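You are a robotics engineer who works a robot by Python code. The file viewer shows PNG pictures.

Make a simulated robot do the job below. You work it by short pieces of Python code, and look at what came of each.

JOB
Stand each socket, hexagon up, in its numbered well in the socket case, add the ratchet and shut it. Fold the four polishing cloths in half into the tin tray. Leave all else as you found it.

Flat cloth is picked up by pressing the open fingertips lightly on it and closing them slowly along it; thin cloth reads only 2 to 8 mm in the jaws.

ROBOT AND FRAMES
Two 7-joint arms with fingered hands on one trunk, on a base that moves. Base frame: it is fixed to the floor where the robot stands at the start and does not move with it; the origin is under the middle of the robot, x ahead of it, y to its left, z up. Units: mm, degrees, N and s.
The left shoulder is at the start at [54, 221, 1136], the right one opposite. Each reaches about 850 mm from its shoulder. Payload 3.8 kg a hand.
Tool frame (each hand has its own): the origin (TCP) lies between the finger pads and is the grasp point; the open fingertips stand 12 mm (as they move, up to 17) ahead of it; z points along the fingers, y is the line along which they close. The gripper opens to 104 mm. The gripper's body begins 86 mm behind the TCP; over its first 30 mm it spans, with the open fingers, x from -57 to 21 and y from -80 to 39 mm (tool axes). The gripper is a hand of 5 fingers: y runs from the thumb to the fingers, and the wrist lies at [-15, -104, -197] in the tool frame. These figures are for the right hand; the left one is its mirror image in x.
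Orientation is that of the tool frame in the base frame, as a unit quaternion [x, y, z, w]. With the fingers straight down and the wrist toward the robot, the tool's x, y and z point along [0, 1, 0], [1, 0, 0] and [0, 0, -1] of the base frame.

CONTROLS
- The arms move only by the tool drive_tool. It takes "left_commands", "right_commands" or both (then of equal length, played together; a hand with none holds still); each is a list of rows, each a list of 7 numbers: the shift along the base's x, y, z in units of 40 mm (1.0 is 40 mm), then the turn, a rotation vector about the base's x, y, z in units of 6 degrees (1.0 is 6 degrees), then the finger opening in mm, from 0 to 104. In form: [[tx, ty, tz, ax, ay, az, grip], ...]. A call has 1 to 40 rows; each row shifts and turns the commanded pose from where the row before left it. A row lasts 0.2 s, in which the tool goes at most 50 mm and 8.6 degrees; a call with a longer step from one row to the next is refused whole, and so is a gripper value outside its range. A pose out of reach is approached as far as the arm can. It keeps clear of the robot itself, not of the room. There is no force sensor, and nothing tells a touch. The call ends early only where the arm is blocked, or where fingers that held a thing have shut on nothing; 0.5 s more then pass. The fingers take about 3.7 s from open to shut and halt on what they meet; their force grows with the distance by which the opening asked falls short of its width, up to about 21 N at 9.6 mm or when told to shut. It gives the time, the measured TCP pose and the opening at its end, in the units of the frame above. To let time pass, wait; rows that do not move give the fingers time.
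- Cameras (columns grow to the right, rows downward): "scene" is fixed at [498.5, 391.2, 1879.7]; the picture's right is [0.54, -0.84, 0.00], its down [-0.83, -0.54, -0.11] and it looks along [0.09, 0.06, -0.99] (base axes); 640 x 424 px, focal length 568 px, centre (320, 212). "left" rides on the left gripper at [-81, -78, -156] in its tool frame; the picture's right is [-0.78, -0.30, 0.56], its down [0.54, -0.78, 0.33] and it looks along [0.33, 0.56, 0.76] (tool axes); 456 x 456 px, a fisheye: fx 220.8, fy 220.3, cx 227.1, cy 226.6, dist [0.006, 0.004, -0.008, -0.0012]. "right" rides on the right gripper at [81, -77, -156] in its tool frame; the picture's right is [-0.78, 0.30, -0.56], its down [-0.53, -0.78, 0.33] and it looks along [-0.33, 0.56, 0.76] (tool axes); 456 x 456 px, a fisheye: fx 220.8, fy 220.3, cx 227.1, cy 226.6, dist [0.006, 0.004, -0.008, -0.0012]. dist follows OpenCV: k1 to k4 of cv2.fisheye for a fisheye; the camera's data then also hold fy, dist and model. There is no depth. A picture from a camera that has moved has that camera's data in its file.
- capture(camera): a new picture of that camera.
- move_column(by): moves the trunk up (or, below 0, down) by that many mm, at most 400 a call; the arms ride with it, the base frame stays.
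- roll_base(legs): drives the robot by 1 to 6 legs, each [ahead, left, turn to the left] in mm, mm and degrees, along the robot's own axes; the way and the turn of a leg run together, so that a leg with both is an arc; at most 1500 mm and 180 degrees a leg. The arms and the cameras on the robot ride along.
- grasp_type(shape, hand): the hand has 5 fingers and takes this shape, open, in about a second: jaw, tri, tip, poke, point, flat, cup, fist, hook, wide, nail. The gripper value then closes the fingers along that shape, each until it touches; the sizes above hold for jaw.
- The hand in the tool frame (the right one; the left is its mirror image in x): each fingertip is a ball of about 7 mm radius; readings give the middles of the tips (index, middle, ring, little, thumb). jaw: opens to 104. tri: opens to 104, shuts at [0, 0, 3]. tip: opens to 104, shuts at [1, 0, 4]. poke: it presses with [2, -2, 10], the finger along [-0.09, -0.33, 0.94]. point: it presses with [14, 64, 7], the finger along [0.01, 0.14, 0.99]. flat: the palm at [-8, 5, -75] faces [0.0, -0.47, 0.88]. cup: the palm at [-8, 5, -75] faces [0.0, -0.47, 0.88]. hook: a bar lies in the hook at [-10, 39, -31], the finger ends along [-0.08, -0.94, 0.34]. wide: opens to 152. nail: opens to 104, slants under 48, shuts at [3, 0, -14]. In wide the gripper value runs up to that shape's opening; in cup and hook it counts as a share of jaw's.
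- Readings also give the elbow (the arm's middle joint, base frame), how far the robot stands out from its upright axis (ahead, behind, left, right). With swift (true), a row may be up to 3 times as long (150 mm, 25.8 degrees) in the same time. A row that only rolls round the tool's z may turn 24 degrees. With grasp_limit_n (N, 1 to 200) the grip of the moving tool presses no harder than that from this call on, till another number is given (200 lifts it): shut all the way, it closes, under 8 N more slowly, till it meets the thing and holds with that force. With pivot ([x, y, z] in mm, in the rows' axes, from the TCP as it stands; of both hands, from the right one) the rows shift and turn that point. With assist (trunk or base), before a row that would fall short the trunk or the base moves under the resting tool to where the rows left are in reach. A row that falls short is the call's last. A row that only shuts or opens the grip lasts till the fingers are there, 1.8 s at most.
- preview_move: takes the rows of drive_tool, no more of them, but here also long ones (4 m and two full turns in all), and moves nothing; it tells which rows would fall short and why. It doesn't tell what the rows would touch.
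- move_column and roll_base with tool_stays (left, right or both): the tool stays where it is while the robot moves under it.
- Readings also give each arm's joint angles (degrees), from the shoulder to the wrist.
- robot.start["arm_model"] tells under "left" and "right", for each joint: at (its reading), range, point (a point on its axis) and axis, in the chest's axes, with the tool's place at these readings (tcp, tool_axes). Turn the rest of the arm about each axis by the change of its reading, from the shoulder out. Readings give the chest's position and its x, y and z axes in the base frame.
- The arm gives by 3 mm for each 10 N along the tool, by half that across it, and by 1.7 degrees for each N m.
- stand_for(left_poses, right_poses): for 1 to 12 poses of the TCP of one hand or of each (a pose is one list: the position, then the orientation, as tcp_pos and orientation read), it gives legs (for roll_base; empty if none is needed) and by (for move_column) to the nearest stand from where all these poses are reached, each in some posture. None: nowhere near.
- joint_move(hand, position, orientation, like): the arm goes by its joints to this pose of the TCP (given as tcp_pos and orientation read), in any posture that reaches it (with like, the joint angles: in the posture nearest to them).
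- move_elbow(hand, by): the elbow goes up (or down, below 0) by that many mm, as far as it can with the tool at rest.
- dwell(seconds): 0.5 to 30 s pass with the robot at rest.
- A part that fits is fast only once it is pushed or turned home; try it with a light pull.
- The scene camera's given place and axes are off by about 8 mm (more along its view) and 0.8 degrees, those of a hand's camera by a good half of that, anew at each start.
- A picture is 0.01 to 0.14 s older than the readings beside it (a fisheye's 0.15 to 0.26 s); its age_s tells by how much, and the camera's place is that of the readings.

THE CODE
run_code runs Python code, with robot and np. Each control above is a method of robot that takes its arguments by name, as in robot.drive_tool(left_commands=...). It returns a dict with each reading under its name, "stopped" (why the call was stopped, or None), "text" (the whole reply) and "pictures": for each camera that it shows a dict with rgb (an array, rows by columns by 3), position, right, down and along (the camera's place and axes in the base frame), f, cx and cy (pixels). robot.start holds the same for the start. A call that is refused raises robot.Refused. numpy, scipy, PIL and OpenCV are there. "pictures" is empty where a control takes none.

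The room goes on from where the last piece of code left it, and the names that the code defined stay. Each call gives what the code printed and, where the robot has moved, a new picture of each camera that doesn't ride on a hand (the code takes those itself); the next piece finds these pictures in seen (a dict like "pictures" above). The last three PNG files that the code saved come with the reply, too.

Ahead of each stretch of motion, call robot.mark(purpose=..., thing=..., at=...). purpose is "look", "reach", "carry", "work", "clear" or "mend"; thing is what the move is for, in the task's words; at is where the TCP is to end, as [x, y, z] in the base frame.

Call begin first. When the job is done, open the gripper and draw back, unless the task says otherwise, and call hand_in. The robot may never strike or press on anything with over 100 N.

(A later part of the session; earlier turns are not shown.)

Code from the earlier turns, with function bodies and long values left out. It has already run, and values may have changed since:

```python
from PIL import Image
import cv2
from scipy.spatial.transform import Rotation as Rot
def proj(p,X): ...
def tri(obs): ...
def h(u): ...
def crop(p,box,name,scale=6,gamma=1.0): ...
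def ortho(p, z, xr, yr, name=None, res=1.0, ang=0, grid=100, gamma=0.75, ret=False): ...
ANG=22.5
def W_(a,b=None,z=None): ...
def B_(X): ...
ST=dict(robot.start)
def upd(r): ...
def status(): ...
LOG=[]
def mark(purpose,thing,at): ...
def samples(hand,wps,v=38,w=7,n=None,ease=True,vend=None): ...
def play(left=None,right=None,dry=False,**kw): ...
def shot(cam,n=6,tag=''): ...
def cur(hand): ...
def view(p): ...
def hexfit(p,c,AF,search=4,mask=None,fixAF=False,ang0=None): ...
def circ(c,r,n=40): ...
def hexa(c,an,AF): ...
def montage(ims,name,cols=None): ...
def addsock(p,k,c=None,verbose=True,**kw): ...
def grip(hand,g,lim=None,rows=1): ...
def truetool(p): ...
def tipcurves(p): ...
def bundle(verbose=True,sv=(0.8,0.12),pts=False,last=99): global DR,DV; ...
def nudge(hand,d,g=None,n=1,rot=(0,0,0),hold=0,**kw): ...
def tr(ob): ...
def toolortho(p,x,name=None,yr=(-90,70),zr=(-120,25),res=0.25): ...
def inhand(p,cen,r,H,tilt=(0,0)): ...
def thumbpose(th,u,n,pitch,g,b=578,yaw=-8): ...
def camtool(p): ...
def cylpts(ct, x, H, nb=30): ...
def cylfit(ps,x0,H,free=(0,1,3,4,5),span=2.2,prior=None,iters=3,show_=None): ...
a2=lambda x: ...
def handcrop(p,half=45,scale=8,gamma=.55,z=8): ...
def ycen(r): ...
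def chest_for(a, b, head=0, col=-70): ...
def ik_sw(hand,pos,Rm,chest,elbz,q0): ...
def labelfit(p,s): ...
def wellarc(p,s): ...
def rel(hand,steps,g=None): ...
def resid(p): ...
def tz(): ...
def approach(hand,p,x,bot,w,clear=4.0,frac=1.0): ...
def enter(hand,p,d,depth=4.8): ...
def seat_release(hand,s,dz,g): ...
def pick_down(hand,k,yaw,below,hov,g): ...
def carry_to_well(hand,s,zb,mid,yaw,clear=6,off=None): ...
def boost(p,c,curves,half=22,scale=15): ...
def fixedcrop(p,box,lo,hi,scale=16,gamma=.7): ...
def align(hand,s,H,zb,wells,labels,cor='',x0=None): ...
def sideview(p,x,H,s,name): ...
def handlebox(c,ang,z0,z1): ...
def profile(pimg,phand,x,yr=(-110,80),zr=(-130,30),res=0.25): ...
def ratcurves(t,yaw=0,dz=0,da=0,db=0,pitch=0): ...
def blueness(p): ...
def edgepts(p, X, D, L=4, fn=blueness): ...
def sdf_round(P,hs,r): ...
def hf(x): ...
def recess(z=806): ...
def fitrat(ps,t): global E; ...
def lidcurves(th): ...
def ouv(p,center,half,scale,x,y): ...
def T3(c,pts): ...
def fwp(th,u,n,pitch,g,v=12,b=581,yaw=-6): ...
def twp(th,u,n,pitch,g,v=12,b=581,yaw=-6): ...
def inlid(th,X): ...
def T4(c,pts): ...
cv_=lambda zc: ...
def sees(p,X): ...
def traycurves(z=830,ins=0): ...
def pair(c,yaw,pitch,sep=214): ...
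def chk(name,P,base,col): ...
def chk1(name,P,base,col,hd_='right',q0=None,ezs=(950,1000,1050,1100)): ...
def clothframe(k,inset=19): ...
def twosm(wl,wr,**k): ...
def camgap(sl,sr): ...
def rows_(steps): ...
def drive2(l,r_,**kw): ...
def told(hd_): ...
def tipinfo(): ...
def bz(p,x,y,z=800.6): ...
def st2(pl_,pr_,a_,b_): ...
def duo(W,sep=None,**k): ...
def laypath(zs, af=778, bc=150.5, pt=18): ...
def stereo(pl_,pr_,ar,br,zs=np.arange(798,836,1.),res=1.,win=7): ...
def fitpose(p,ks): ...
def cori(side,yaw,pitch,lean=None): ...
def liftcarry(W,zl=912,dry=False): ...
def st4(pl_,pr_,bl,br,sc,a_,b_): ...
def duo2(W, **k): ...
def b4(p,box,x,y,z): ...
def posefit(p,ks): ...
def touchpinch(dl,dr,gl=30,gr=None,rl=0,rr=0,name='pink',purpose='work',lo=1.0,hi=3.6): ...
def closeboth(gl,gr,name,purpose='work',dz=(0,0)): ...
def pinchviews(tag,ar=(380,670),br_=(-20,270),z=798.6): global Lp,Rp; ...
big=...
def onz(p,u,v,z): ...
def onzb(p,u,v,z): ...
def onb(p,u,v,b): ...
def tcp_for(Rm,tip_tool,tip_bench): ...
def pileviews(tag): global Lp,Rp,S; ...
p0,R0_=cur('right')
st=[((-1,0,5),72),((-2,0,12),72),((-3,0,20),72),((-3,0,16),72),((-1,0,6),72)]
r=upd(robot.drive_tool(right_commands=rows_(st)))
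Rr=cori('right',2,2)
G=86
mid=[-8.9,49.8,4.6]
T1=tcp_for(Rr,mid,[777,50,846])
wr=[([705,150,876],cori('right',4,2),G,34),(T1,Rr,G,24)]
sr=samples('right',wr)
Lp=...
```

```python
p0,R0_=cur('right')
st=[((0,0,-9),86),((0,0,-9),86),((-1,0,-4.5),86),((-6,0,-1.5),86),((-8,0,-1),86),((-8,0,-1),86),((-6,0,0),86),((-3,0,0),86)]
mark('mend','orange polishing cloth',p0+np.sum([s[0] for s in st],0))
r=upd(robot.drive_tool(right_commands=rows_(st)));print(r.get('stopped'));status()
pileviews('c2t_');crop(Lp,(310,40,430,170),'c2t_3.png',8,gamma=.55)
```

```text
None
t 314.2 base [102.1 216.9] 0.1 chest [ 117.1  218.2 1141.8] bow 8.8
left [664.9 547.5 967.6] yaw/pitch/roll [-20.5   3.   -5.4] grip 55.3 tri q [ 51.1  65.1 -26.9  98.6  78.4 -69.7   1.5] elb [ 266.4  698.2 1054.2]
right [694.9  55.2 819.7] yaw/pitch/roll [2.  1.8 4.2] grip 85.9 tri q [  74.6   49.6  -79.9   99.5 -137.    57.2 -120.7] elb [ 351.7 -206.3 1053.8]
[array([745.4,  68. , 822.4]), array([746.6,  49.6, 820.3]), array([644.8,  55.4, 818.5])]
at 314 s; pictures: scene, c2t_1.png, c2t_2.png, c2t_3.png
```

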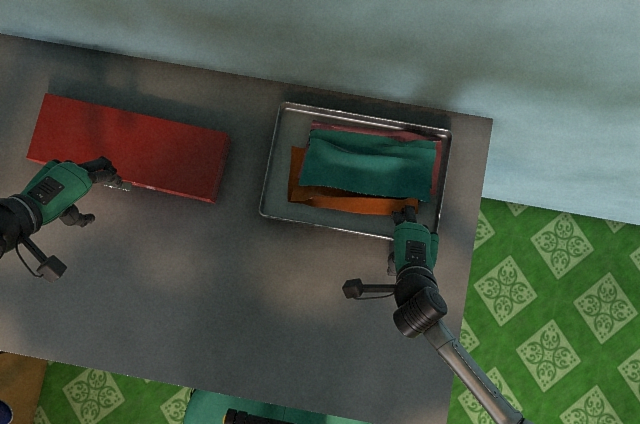

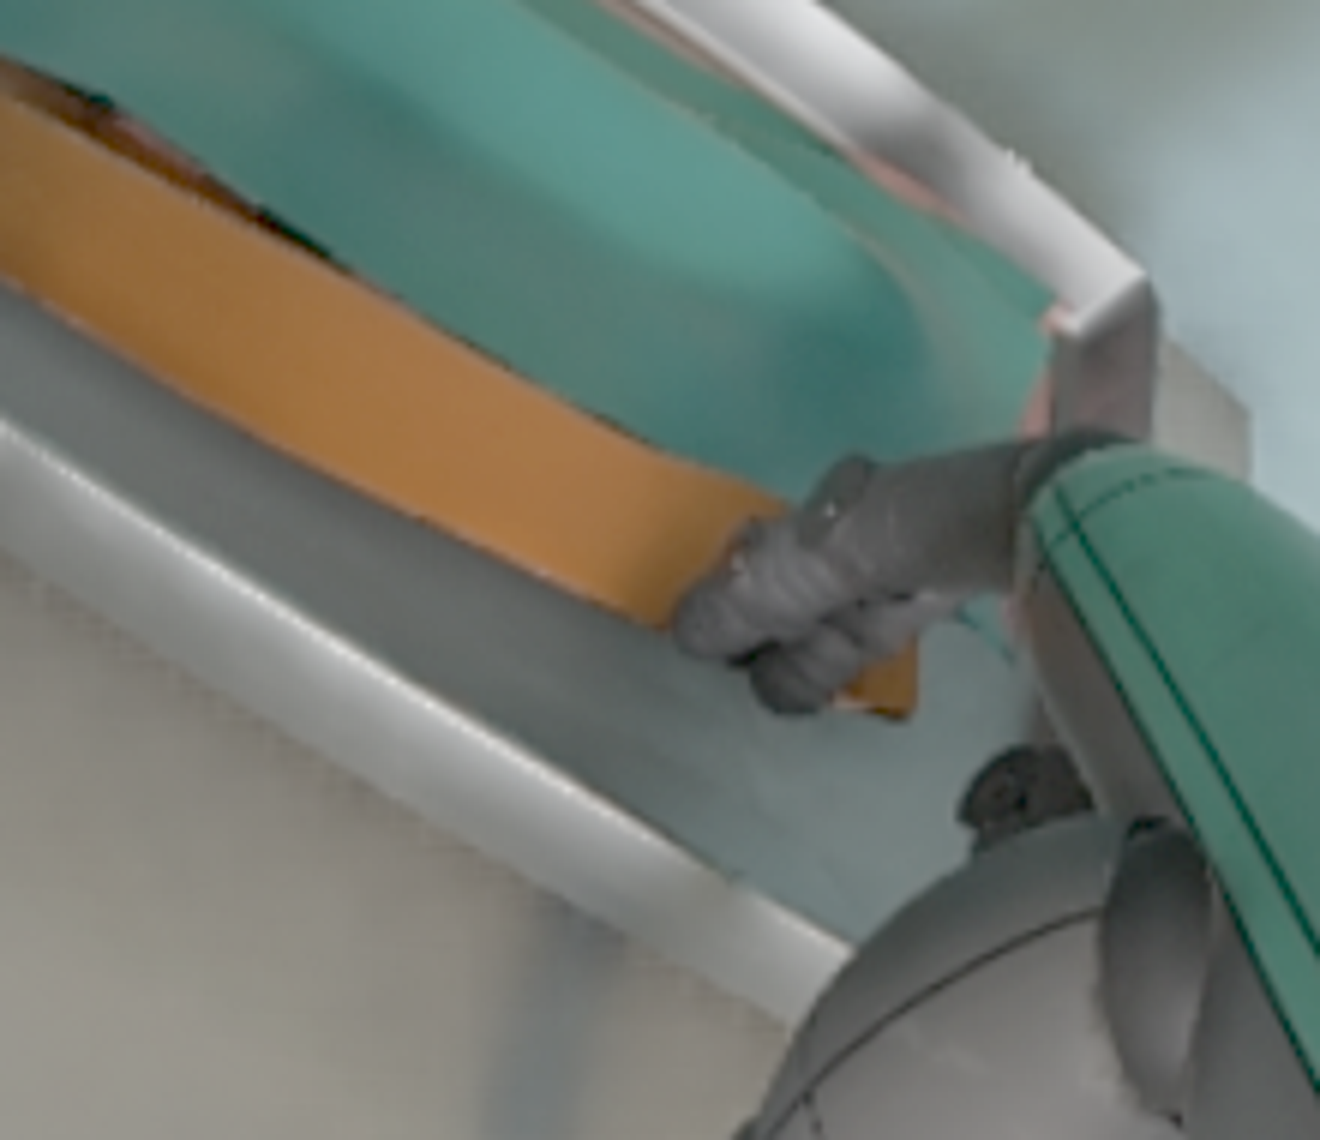

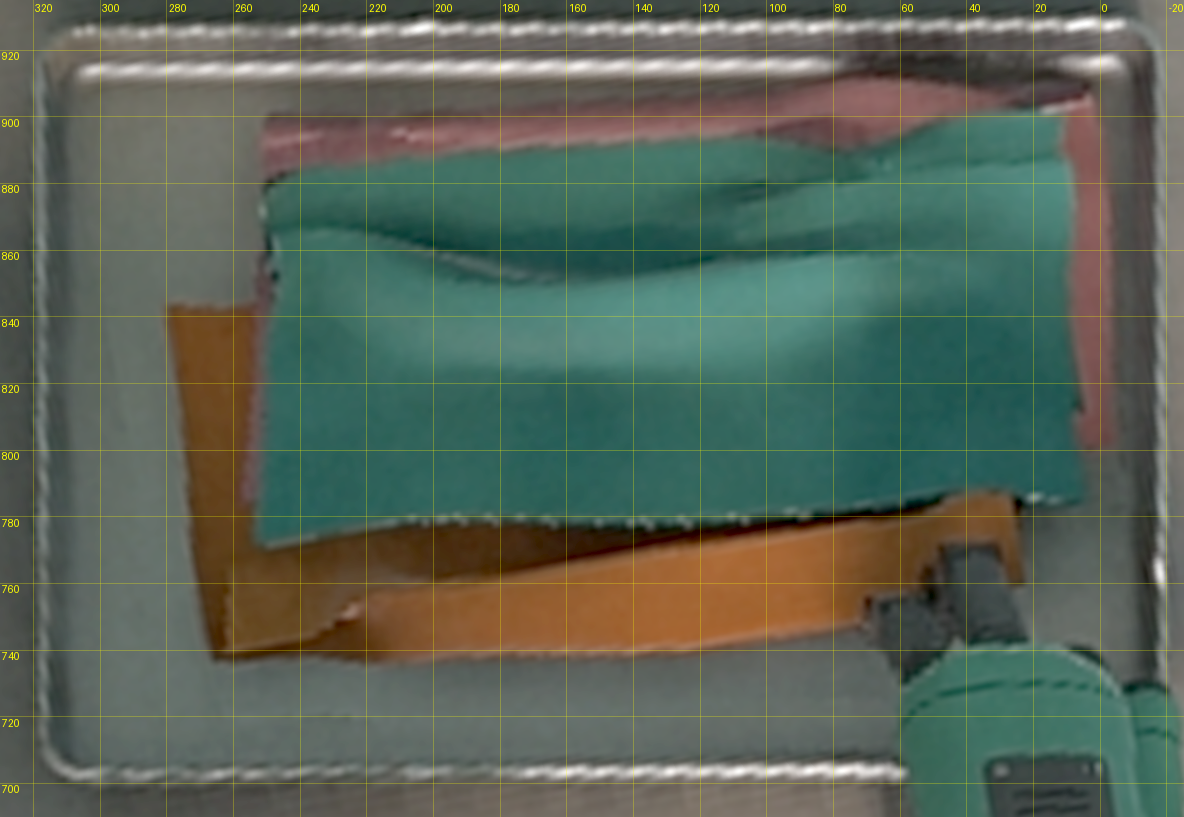

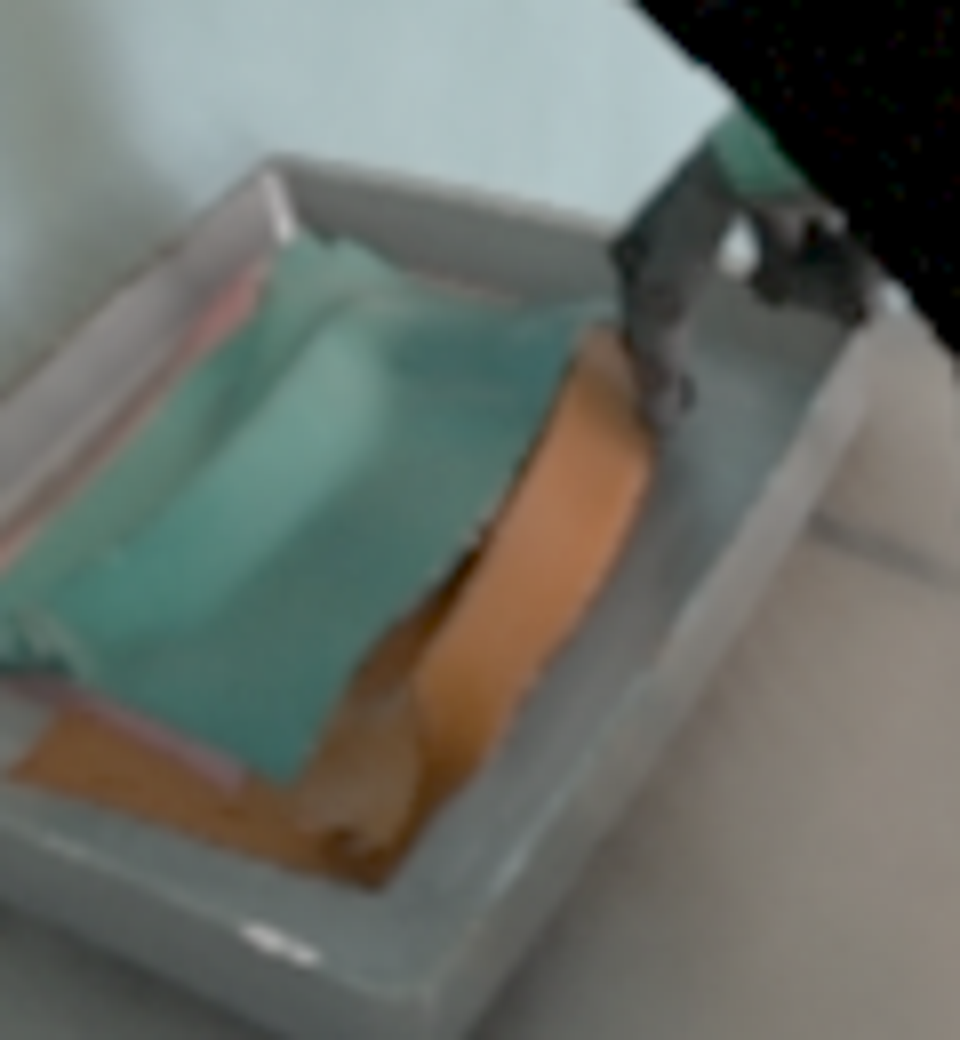

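```python
p0,R0_=cur('right')
SEP=206
P=pair([632,453,965],-20,3,SEP);print(P['left'][0],P['right'][0],cur('left')[0])
wr=[(p0+[-6,0,30],None,86,16),([660,120,910],cori('right',-5,3),56,34),([620,260,955],cori('right',-15,3),56,40),(P['right'][0]+[-2,-8,0],P['right'][1],56,30)]
sr=samples('right',wr);pl_,Rl_=cur('left');print(camgap([(pl_,Rl_,0)]*len(sr),sr))
mark('clear','orange polishing cloth',wr[-1][0])
ok=play(None,sr,dry=True)
print({k:ST[k] for k in ST if 'stand' in k})
if ok:
    play(None,sr);status()
    Lp=shot('left');Rp=shot('right');S=shot('scene')
    montage([big(Lp),big(Rp)],'c2u_1.png')
    ortho(view(S),812,(690,935),(-25,330),'c2u_2.png',res=.3,ang=ANG,grid=20,gamma=.6)
```

```text
[667.2 549.8 965. ] [596.8 356.2 965. ] [666.  549.6 964.4]
[417. 413. 408. 393. 371. 344. 317. 281. 238. 196. 160. 130. 103.  84.  76.]
15 rows: ['every row is in reach']
{'stands out': [670.0, 360.0, 550.0, 500.0]}
["right joints allow a turn about the tool's z of: [60.0, -80.0]"]
t 317.6 base [102.1 216.9] 0.1 chest [ 116.8  218.4 1142.1] bow 8.8
left [664.8 547.7 967.6] yaw/pitch/roll [-20.5   3.   -5.4] grip 55.3 tri q [ 51.9  65.7 -28.3  98.6  79.  -69.1   1.6] elb [ 266.   699.4 1057.1]
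right [593.6 346.4 962. ] yaw/pitch/roll [-19.7   2.8   3.5] grip 56.4 tri q [ 100.4   -0.9  -88.8   89.1 -127.4  100.9  -73.1] elb [ 448.4   31.8 1144.9]
at 318 s; pictures: scene, c2u_1.png, c2u_2.png
```

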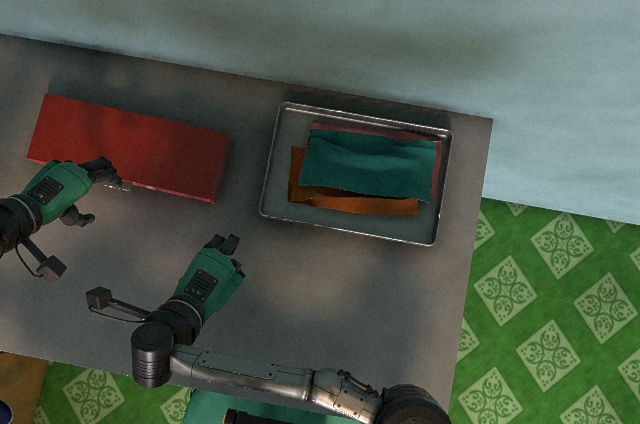

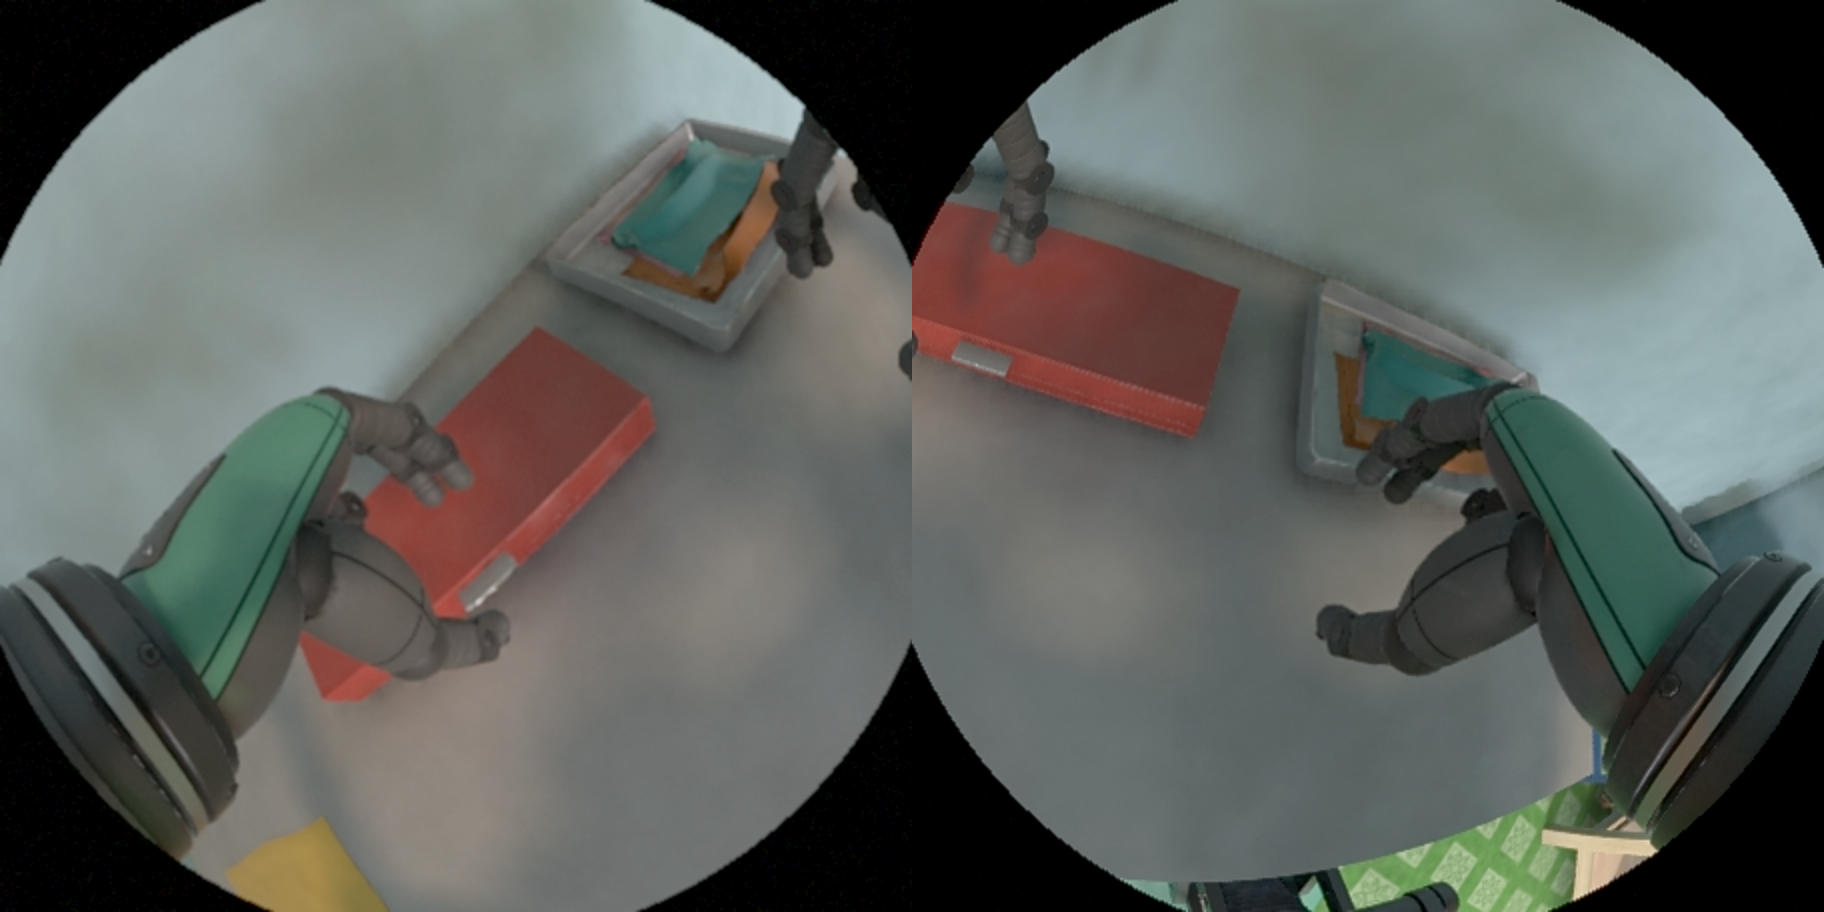

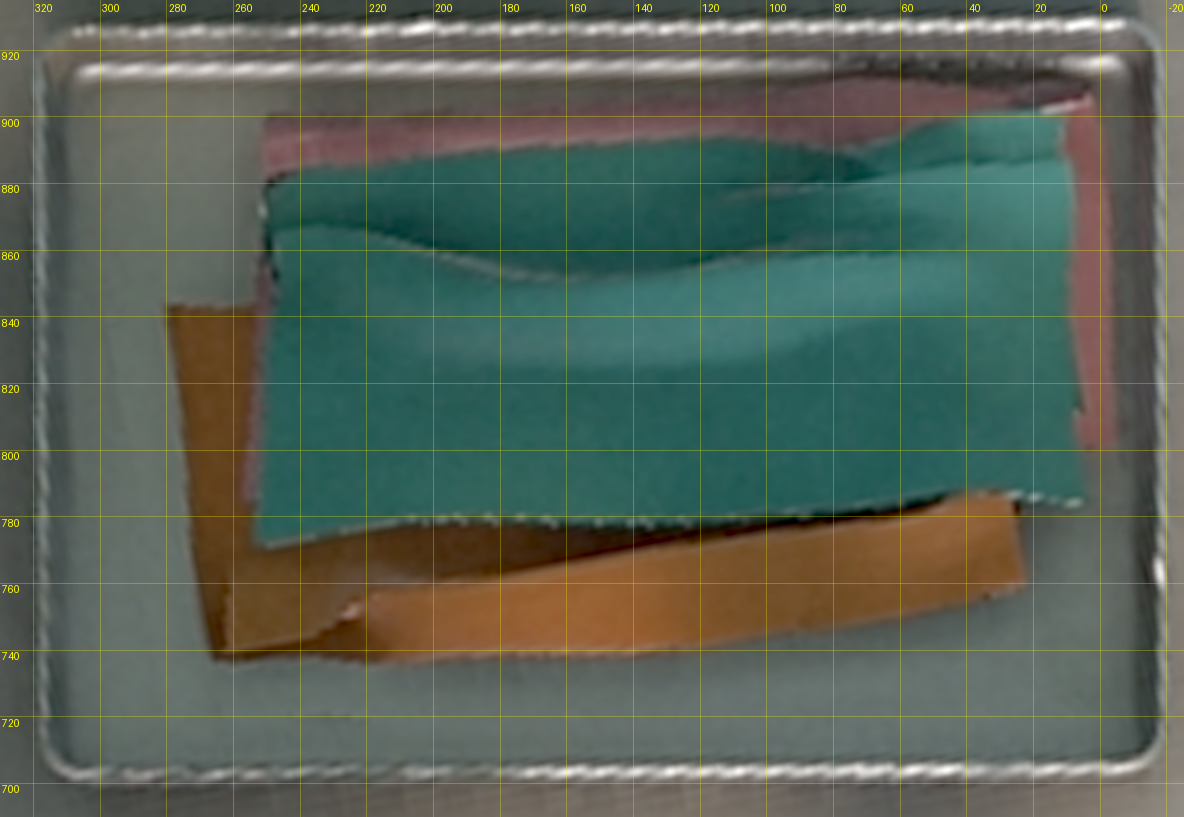

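```python
print(len(LOG));print(robot.start['text'][:2500])
def vis(p,X):
    v=view(p);uv=proj(v,W_(np.array(X,float)))
    d=W_(np.array(X,float))-np.array(v['position']);c=d@np.array(v['along'])/np.linalg.norm(d)
    if p['cam']=='scene': return 0<uv[0]<640 and 0<uv[1]<424
    return c>0.52
good=[(p['id'],p['cam'],np.round(B_(np.array(view(p)['position']))).tolist()) for p in LOG if p['cam']!='scene' and vis(p,[200,950,300])]
print(good)
for z in (0,200,400,600): print(z,onzb(view(S),46,367,z),onzb(view(S),32,423,z),onzb(view(S),192,402,z),onzb(view(S),183,423,z))
crop(LOG[0] if LOG[0]['cam']=='scene' else S,(0,300,320,424),'c2v_1.png',5,gamma=.6)
```

```text
250
time: 0.0
left_tcp_pos: [372.5, 461.3, 1079.0]
left_orientation: [0.71, 0.705, 0.001, 0.002]
left_grip_width: 103.7
left_shape: jaw
left_fingertips: [[-6.4, 57.5, 4.0], [10.6, 59.1, 3.7], [27.9, 60.2, -0.2], [43.1, 57.0, -18.7], [0.0, -58.8, 2.8]]
left_joint angles: [-14.2, 66.9, 64.3, 120.3, 81.6, -97.5, 8.9]
left_elbow: [30.8, 500.1, 1047.9]
right_tcp_pos: [570.0, 18.4, 1068.9]
right_orientation: [0.708, 0.706, -0.003, 0.001]
right_grip_width: 103.7
right_shape: jaw
right_fingertips: [[5.4, 57.8, 2.8], [-11.0, 59.0, 4.2], [-28.1, 59.3, 0.0], [-43.2, 56.9, -19.6], [0.2, -59.4, 2.7]]
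right_joint angles: [100.8, 16.9, -71.0, 88.1, -123.7, 95.6, -116.1]
right_elbow: [341.1, -279.1, 1156.2]
trunk travel left (down, up): [-215.0, 241.0]
robot x, y, heading: [0.6, -0.9, 0.0]
stands out: [640.0, 320.0, 560.0, 350.0]
chest position: [14.6, 0.2, 1142.0]
chest axes: [[0.9882, -0.0001, -0.1529], [0.0, 1.0, -0.0001], [0.1529, 0.0001, 0.9882]]
[(1, 'left', [426.0, 239.0, 1234.0]), (3, 'left', [418.0, 763.0, 1232.0]), (6, 'left', [419.0, 761.0, 1163.0]), (9, 'left', [418.0, 761.0, 1164.0]), (12, 'left', [418.0, 761.0, 1163.0]), (16, 'left', [418.0, 761.0, 1163.0]), (27, 'left', [850.0, 782.0, 973.0]), (126, 'left', [449.0, 746.0, 1008.0]), (129, 'left', [448.0, 743.0, 974.0]), (131, 'left', [448.0, 743.0, 972.0]), (133, 'left', [465.0, 733.0, 981.0]), (135, 'left', [471.0, 731.0, 975.0]), (137, 'left', [474.0, 728.0, 1119.0]), (140, 'left', [462.0, 460.0, 1119.0]), (152, 'left', [454.0, 449.0, 988.0]), (155, 'left', [454.0, 446.0, 973.0]), (158, 'left', [446.0, 443.0, 988.0]), (161, 'left', [443.0, 441.0, 975.0]), (163, 'left', [443.0, 441.0, 973.0]), (186, 'left', [445.0, 158.0, 991.0]), (189, 'left', [445.0, 160.0, 973.0]), (191, 'left', [445.0, 160.0, 990.0]), (194, 'left', [467.0, 159.0, 991.0]), (198, 'left', [468.0, 157.0, 998.0]), (200, 'left', [468.0, 157.0, 998.0]), (202, 'left', [468.0, 157.0, 998.0]), (205, 'left', [468.0, 157.0, 998.0]), (207, 'left', [467.0, 157.0, 1030.0])]
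0 [ 159.8 1005.7    0. ] [ -18.4 1007.3    0. ] [142.8 517.6   0. ] [ 73.9 531.9   0. ]
200 [207.5 916.1 200. ] [ 48.3 917.6 200. ] [192.3 480.1 200. ] [130.8 492.9 200. ]
400 [255.3 826.5 400. ] [115.1 827.8 400. ] [241.9 442.6 400. ] [187.7 453.9 400. ]
600 [303.  736.9 600. ] [181.9 738.  600. ] [291.5 405.1 600. ] [244.7 414.9 600. ]
at 318 s; pictures: c2v_1.png
```

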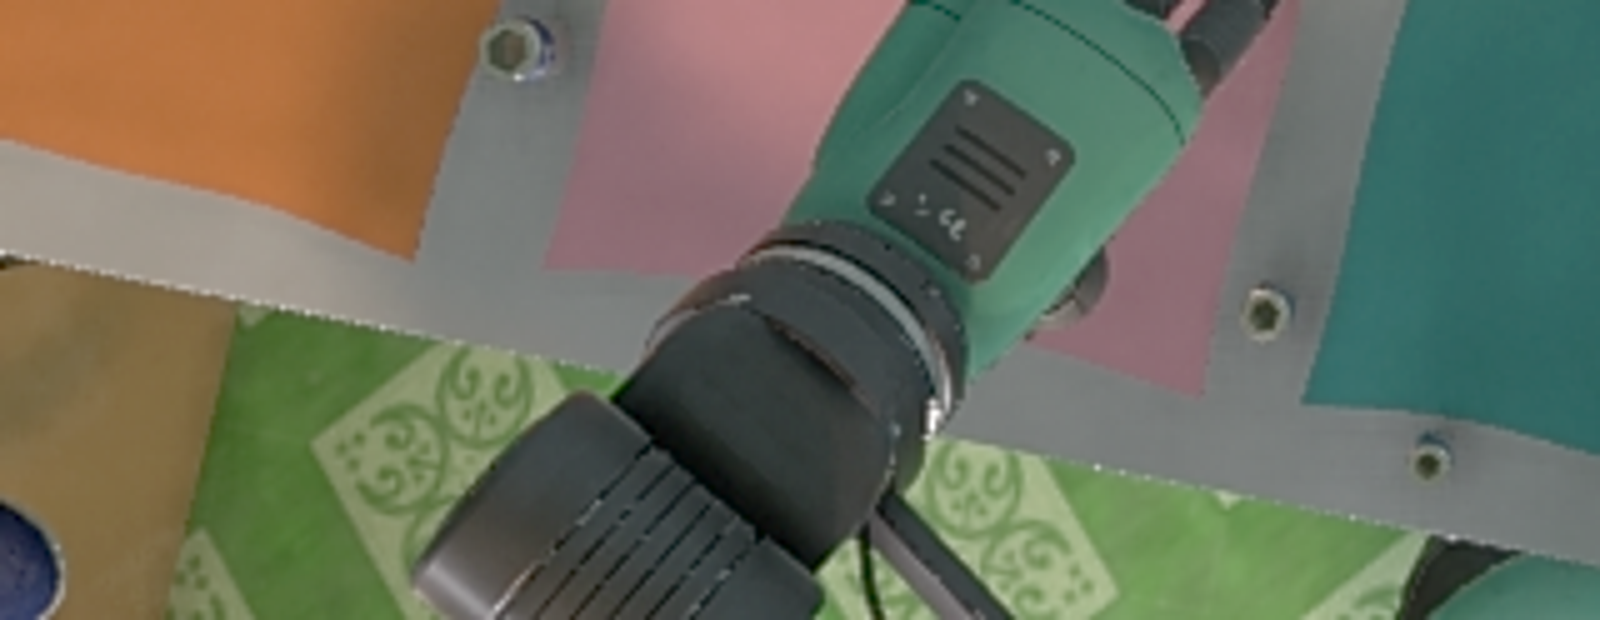

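```python
def persp(p,target,fov=80,size=800,gamma=.6):
    v=view(p);o=np.array(v['position']);f_=W_(np.array(target,float))-o;f_/=np.linalg.norm(f_)
    r_=np.cross(f_,[0,0,1]);r_/=np.linalg.norm(r_);d_=np.cross(f_,r_)
    t=np.tan(np.radians(fov/2));u,w=np.meshgrid(np.linspace(-t,t,size),np.linspace(-t,t,size))
    X=o+1000*(f_+u[...,None]*r_+w[...,None]*d_);uv=proj(v,X).astype(np.float32)
    im=cv2.remap(v['rgb'],uv[...,0],uv[...,1],cv2.INTER_CUBIC);return Image.fromarray((255*(im/255.)**gamma).astype(np.uint8))
montage([big(LOG[3]),big(LOG[137]),big(LOG[1]),big(LOG[140])],'c2w_1.png',cols=2)
```

```text
at 318 s; pictures: c2w_1.png
```

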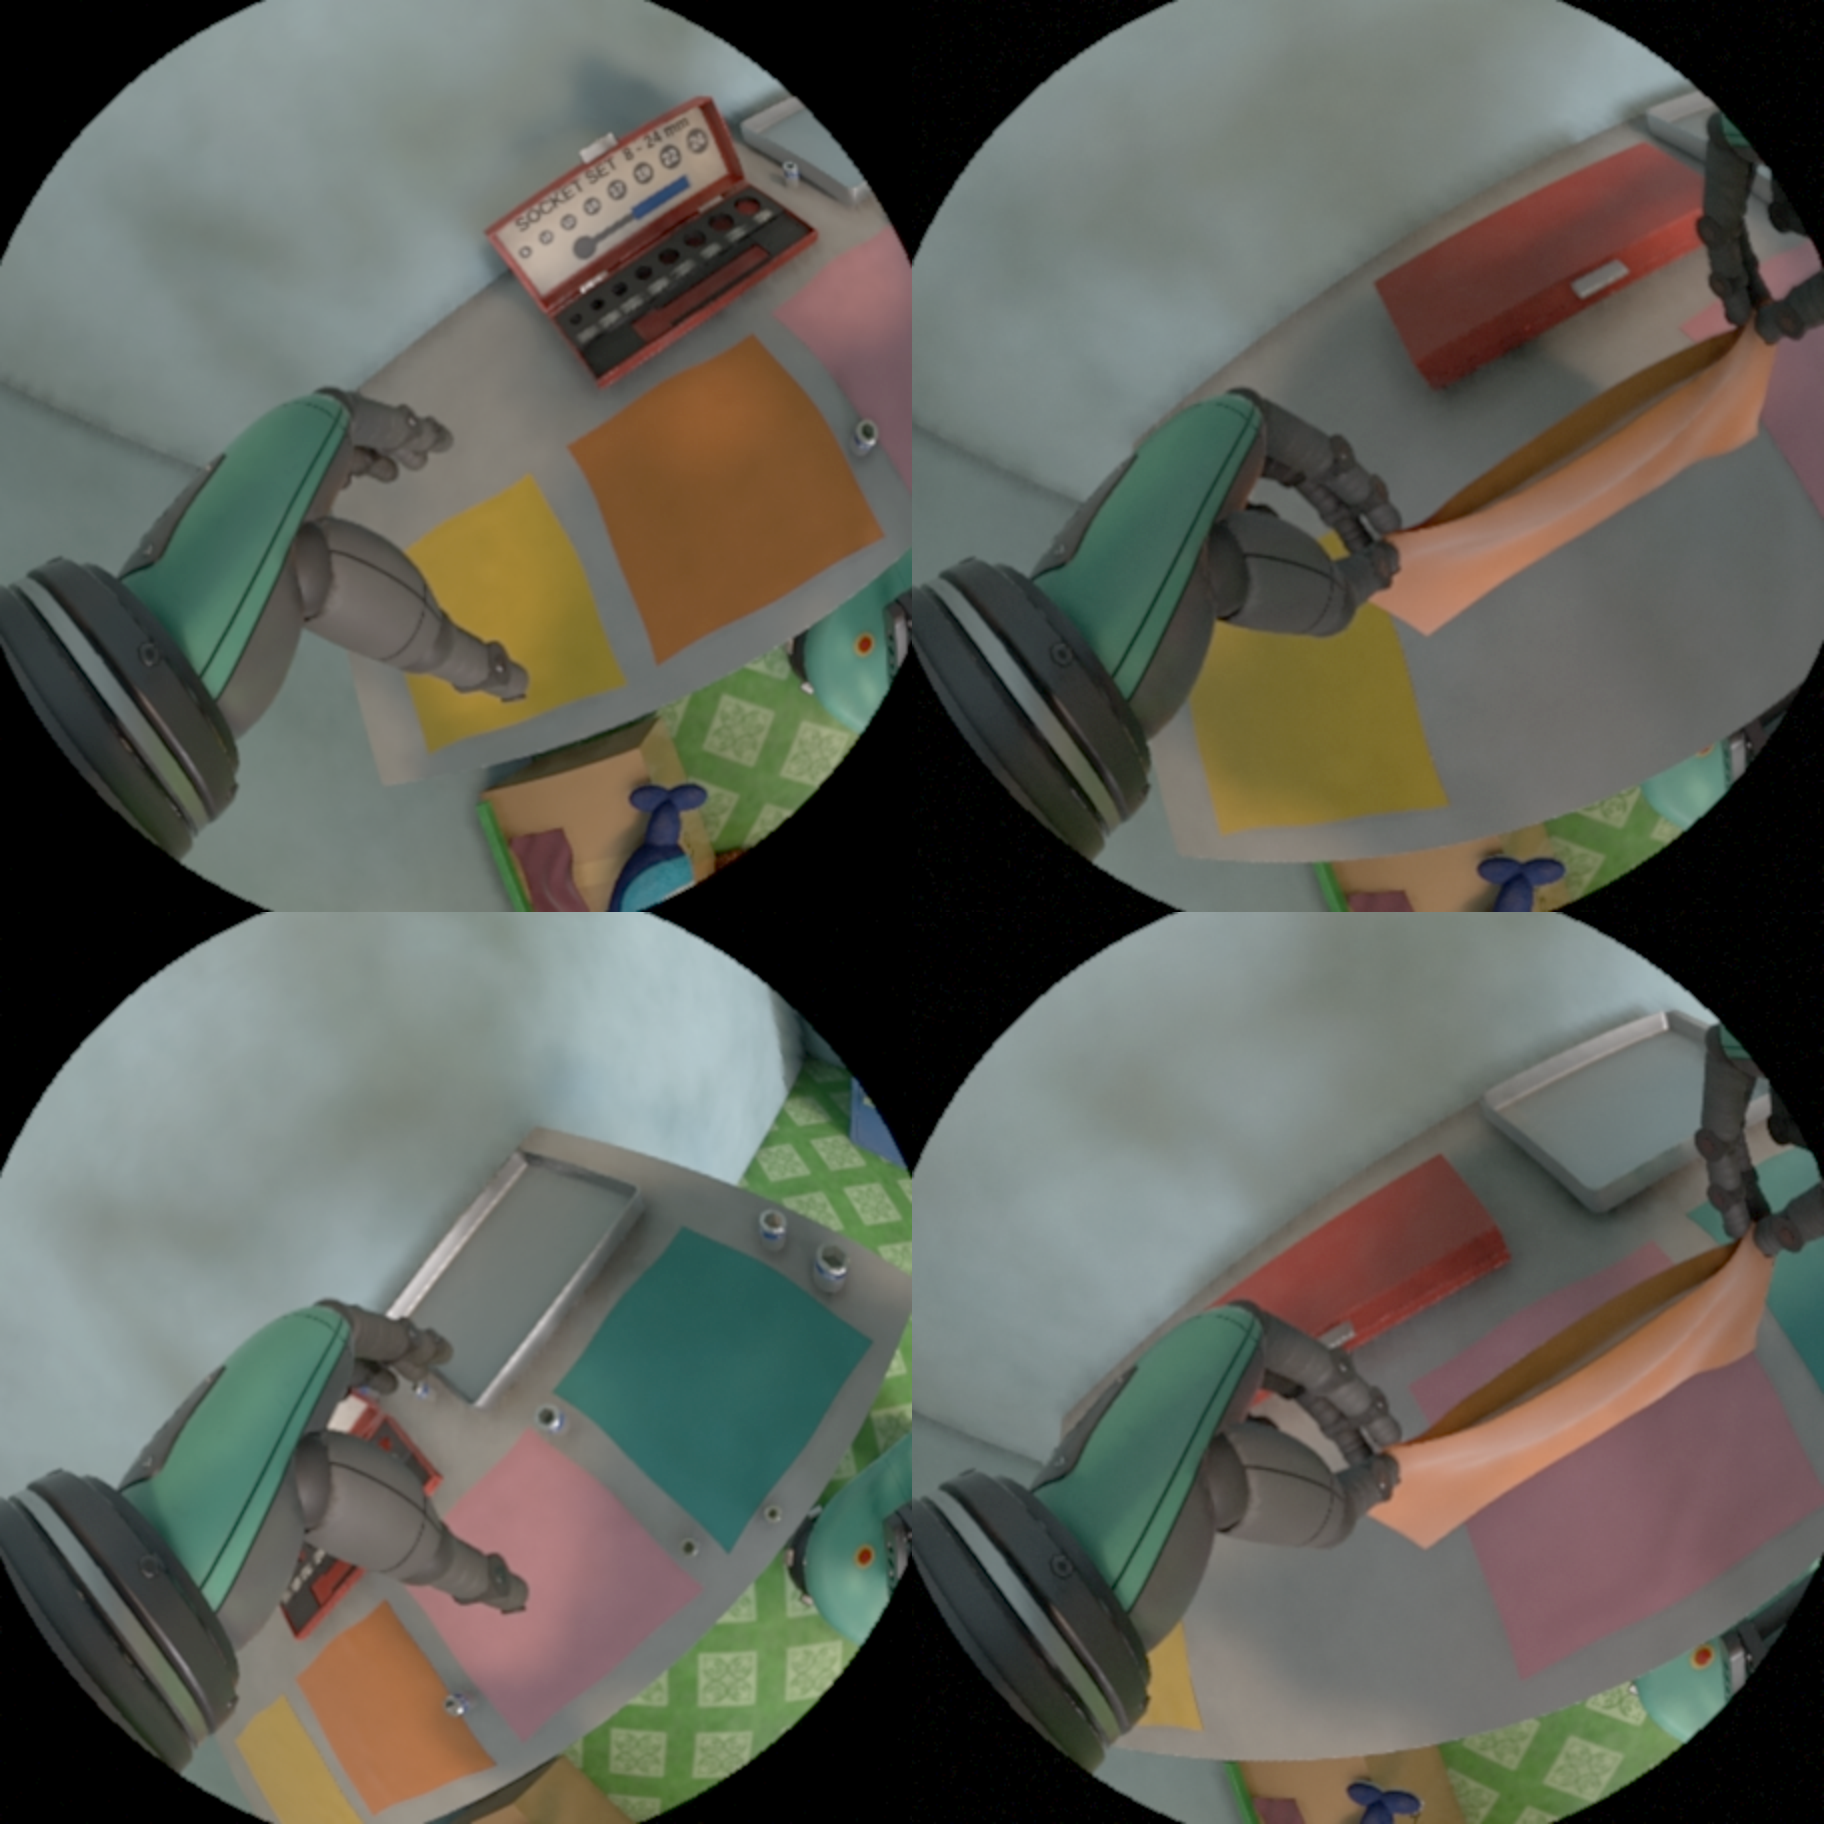

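```python
v=lambda i:view(LOG[i])
print('tail mid',tr([(v(3),h(667),h(797)),(v(137),h(609),h(870)),(v(140),h(471),h(885))]))
print('tail right',tr([(v(3),h(706),h(796)),(v(137),h(652),h(871)),(v(140),h(506),h(892))]))
print('tail left',tr([(v(3),h(630),h(798)),(v(137),h(566),h(870)),(v(140),h(435),h(878))]))
print('foot corner',onzb(v(3),h(660),h(718),0),onzb(v(3),h(715),h(850),0),onzb(v(1),h(565),h(1758-912),0))
for z in (100,200,300,400,500,600):print(z,'green',onzb(v(3),h(480),h(802),z),onzb(v(3),h(525),h(908),z),'inner',onzb(v(3),h(641),h(745),z),'scene blue',onzb(view(S),12,413,z))
print([ (i,np.round(B_([*LOG[i]['base'][:2],0])[:2]),LOG[i]['base'][2]-ANG) for i in (1,3,137,140)])
montage([persp(LOG[3],[100,950,200],70,900),persp(LOG[3],[100,500,100],70,900)],'c2x_1.png')
```

```text
tail mid (array([119.7, 986. , 346.4]), [0.9, 1.3, 1.7])
tail right (array([ 94.8, 914.4, 352.4]), [2.7, 1.4, 4.0])
tail left (array([ 148.4, 1051.7,  361.5]), [0.5, 1.9, 2.1])
foot corner [ 232.3 1015.4    0. ] [-225.1  998.8    0. ] [ 222.7 1019.1    0. ]
100 green [ 162.6 1561.8  100. ] [-236.9 1545.9  100. ] inner [ 198.9 1063.5  100. ] scene blue [  31.7 1029.6  100. ]
200 green [ 185.1 1491.3  200. ] [-179.1 1476.8  200. ] inner [ 218.3 1037.   200. ] scene blue [ 64.2 980.9 200. ]
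300 green [ 207.7 1420.8  300. ] [-121.2 1407.6  300. ] inner [ 237.6 1010.4  300. ] scene blue [ 96.6 932.3 300. ]
400 green [ 230.2 1350.2  400. ] [ -63.4 1338.5  400. ] inner [256.9 983.9 400. ] scene blue [129.  883.6 400. ]
500 green [ 252.7 1279.7  500. ] [  -5.6 1269.4  500. ] inner [276.3 957.4 500. ] scene blue [161.5 834.9 500. ]
600 green [ 275.3 1209.1  600. ] [  52.2 1200.2  600. ] inner [295.6 930.8 600. ] scene blue [193.9 786.2 600. ]
[(1, array([ 0., -1.]), -22.5), (3, array([116., 380.]), 0.0), (137, array([111., 489.]), -0.1999999999999993), (140, array([102., 217.]), 0.10000000000000142)]
at 318 s; pictures: c2x_1.png
```

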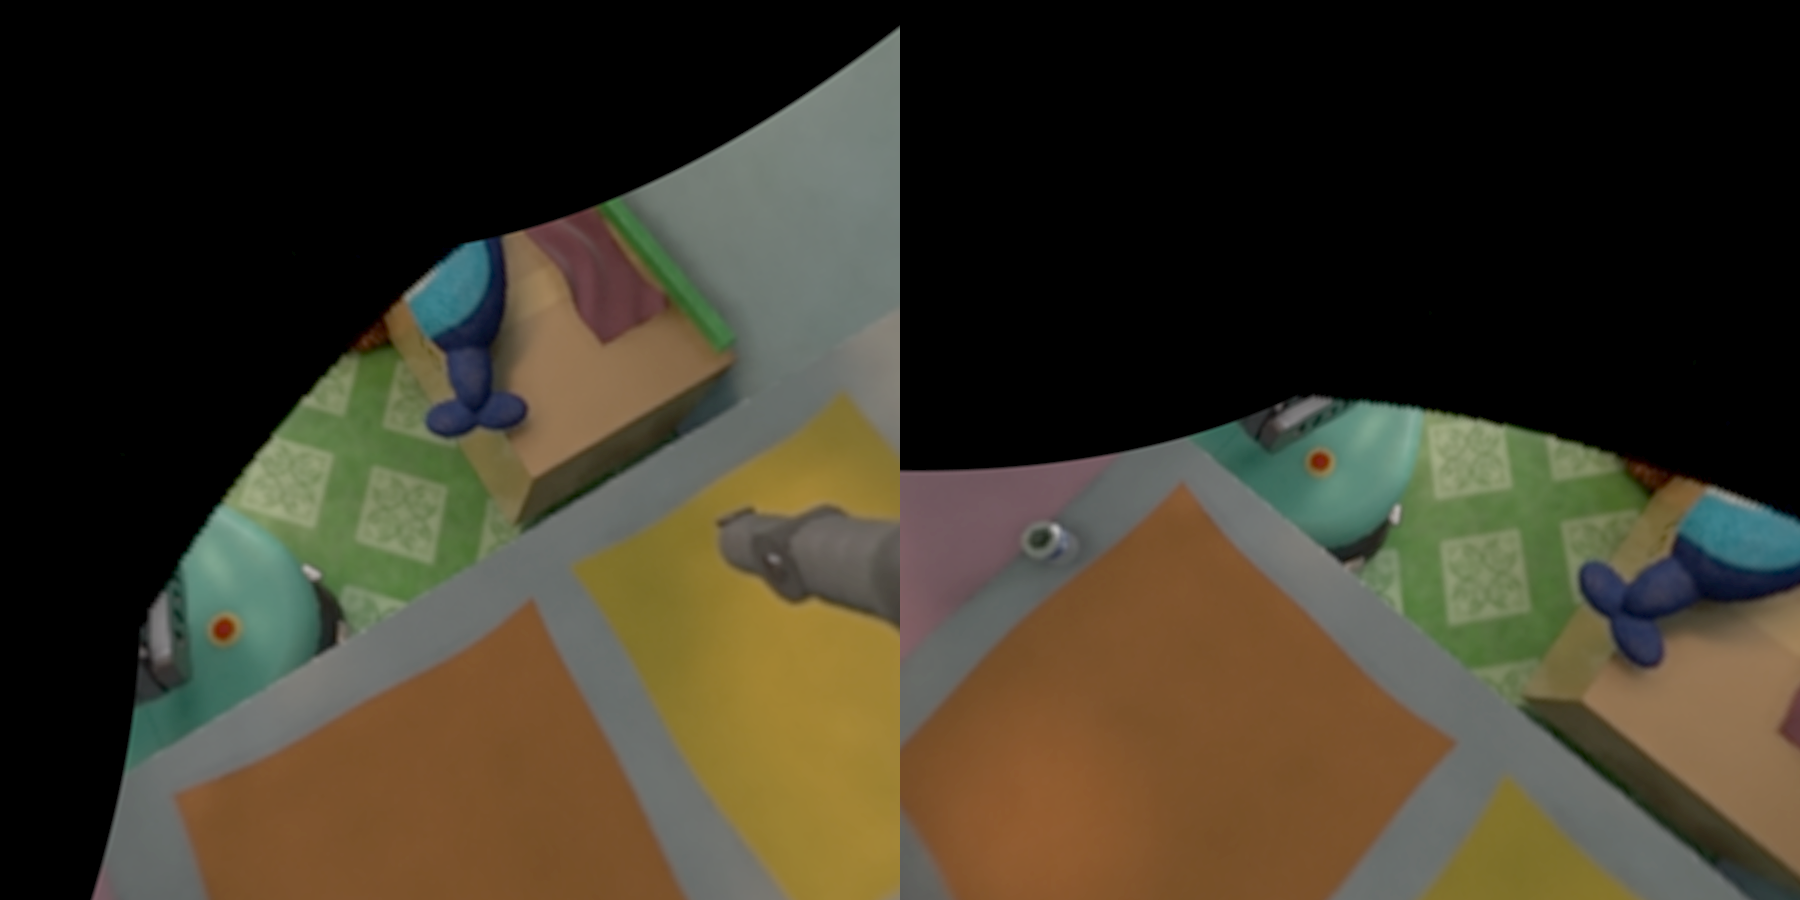

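```python
def rv(p):
    v_=dict(view(p));x,y,hd=p['base'];Rz=Rot.from_euler('z',-hd,degrees=True).as_matrix()
    v_['position']=Rz@(np.array(v_['position'])-[x,y,0])
    for k in('right','down','along'): v_[k]=Rz@np.array(v_[k])
    return v_
print('button',tri([(rv(LOG[3]),h(865),h(644)),(rv(LOG[140]),h(791),h(745))]))
print('white bit',tri([(rv(LOG[3]),h(808),h(688)),(rv(LOG[140]),h(724),h(778))]))
for z in (100,200,300):
    print(z,[np.round(onz(rv(LOG[3]),h(u),h(w),z)[:2]).tolist() for u,w in((790,650),(808,688),(805,640),(808,670),(830,707),(860,730))])
print('brown toy',[np.round(onzb(v(3),h(716),h(860),z)).tolist() for z in(0,100,200)],[np.round(onzb(v(3),h(748),h(852),z)).tolist() for z in(0,100,200)])
Sx=rv(S)
for z in (200,300): print('scene',z,[np.round(onz(Sx,u,w,z)[:2]).tolist() for u,w in((192,402),(184,422),(380,424))])
yc=np.array([523,992,816.])
for base in ((90,590,20),(100,570,15),(100,560,20),(110,580,10),(100,540,25),(111,600,0),(120,560,30)):
    chk(str(base),pair(yc,0,1,206),base,0)
```

```text
button (array([ 81.4, 138.7, 282.3]), [1.9, 1.9])
white bit (array([ 46.3, 270.9, 172. ]), [3.8, 3.8])
100 [[135.0, 266.0], [25.0, 261.0], [136.0, 223.0], [66.0, 245.0], [-51.0, 228.0], [-158.0, 175.0]]
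200 [[149.0, 276.0], [50.0, 272.0], [151.0, 237.0], [87.0, 257.0], [-20.0, 241.0], [-117.0, 193.0]]
300 [[164.0, 287.0], [74.0, 283.0], [165.0, 251.0], [108.0, 269.0], [11.0, 255.0], [-76.0, 211.0]]
brown toy [[-263.0, 1004.0, 0.0], [-207.0, 985.0, 100.0], [-152.0, 965.0, 200.0]] [[-278.0, 915.0, 0.0], [-222.0, 903.0, 100.0], [-165.0, 891.0, 200.0]]
scene 200 [[91.0, 263.0], [32.0, 274.0], [132.0, -275.0]]
scene 300 [[115.0, 244.0], [61.0, 254.0], [155.0, -261.0]]
(90, 590, 20)  l: err 0.0 margin 55(q4) q [42, 57, -33, 89, 70, -55, -5] elb [89, 1077, 1006]; r: err 0.0 margin 20(q2) q [83, -3, -95, 79, -142, 89, -73] elb [462, 536, 1056];
(100, 570, 15)  l: err 0.0 margin 53(q4) q [25, 62, -15, 91, 73, -56, -8] elb [93, 1059, 1006]; r: err 0.0 margin 9(q2) q [82, -14, -95, 68, -143, 87, -76] elb [438, 533, 1056];
(100, 560, 20)  l: err 0.0 margin 59(q6) q [40, 58, -30, 85, 74, -56, -11] elb [95, 1047, 1006]; r: err 0.0 margin 13(q2) q [83, -10, -95, 71, -142, 88, -74] elb [454, 535, 1056];
(110, 580, 10)  l: err 0.0 margin 46(q4) q [2, 63, 7, 98, 72, -56, -7] elb [91, 1067, 1006]; r: err 0.0 margin 5(q2) q [82, -18, -96, 68, -143, 86, -77] elb [431, 533, 1056];
(100, 540, 25)  l: err 0.0 margin 48(q3) q [90, 59, -99, 75, 105, -37, -17] elb [110, 1048, 1106]; r: err 0.0 margin 16(q2) q [83, -7, -94, 70, -142, 89, -72] elb [463, 536, 1056];
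(111, 600, 0)  l: err 0.0 margin 36(q4) q [73, 105, -91, 108, 93, -25, 1] elb [121, 1110, 1156]; r: err 0.0 margin -3(q2) q [67, -26, -85, 64, -162, 88, -91] elb [377, 532, 1006];
(120, 560, 30)  l: err 0.0 margin 65(q4) q [71, 55, -71, 79, 87, -46, -11] elb [97, 1056, 1056]; r: err 0.0 margin 24(q2) q [95, 1, -106, 84, -129, 88, -58] elb [516, 561, 1106];
at 318 s; pictures: none, as the robot has not moved
```

```python
crop(S,(170,370,420,424),'c2y_1.png',7,gamma=.5)
cand=[p for p in LOG if p['cam']!='scene' and vis(p,[*(B_([*p['base'][:2],0])[:2]+[100,0]),650])]
print([(p['id'],p['cam'],np.round(B_(np.array(view(p)['position']))).tolist()) for p in cand])
best=sorted(cand,key=lambda p:B_(np.array(view(p)['position']))[0]-(B_([*p['base'][:2],0])[0]))[:3]
montage([persp(p,[*(B_([*p['base'][:2],0])[:2]+[100,0]),600],80,600) for p in best],'c2y_2.png');print([p['id'] for p in best])
for z in (300,400,500,600,700,780): print(z,onzb(view(S),232,409,z),onzb(view(S),320,420,z))
```

```text
[(39, 'left', [375.0, 595.0, 1018.0]), (42, 'left', [372.0, 594.0, 986.0]), (43, 'left', [371.0, 597.0, 986.0])]
[43, 42, 39]
300 [219.8 351.8 300. ] [236.8 114.7 300. ]
400 [244.4 340.  400. ] [260.4 118.  400. ]
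500 [269.  328.2 500. ] [283.9 121.3 500. ]
600 [293.6 316.5 600. ] [307.4 124.6 600. ]
700 [318.3 304.7 700. ] [331.  127.8 700. ]
780 [337.9 295.2 780. ] [349.8 130.5 780. ]
at 318 s; pictures: c2y_1.png, c2y_2.png
```

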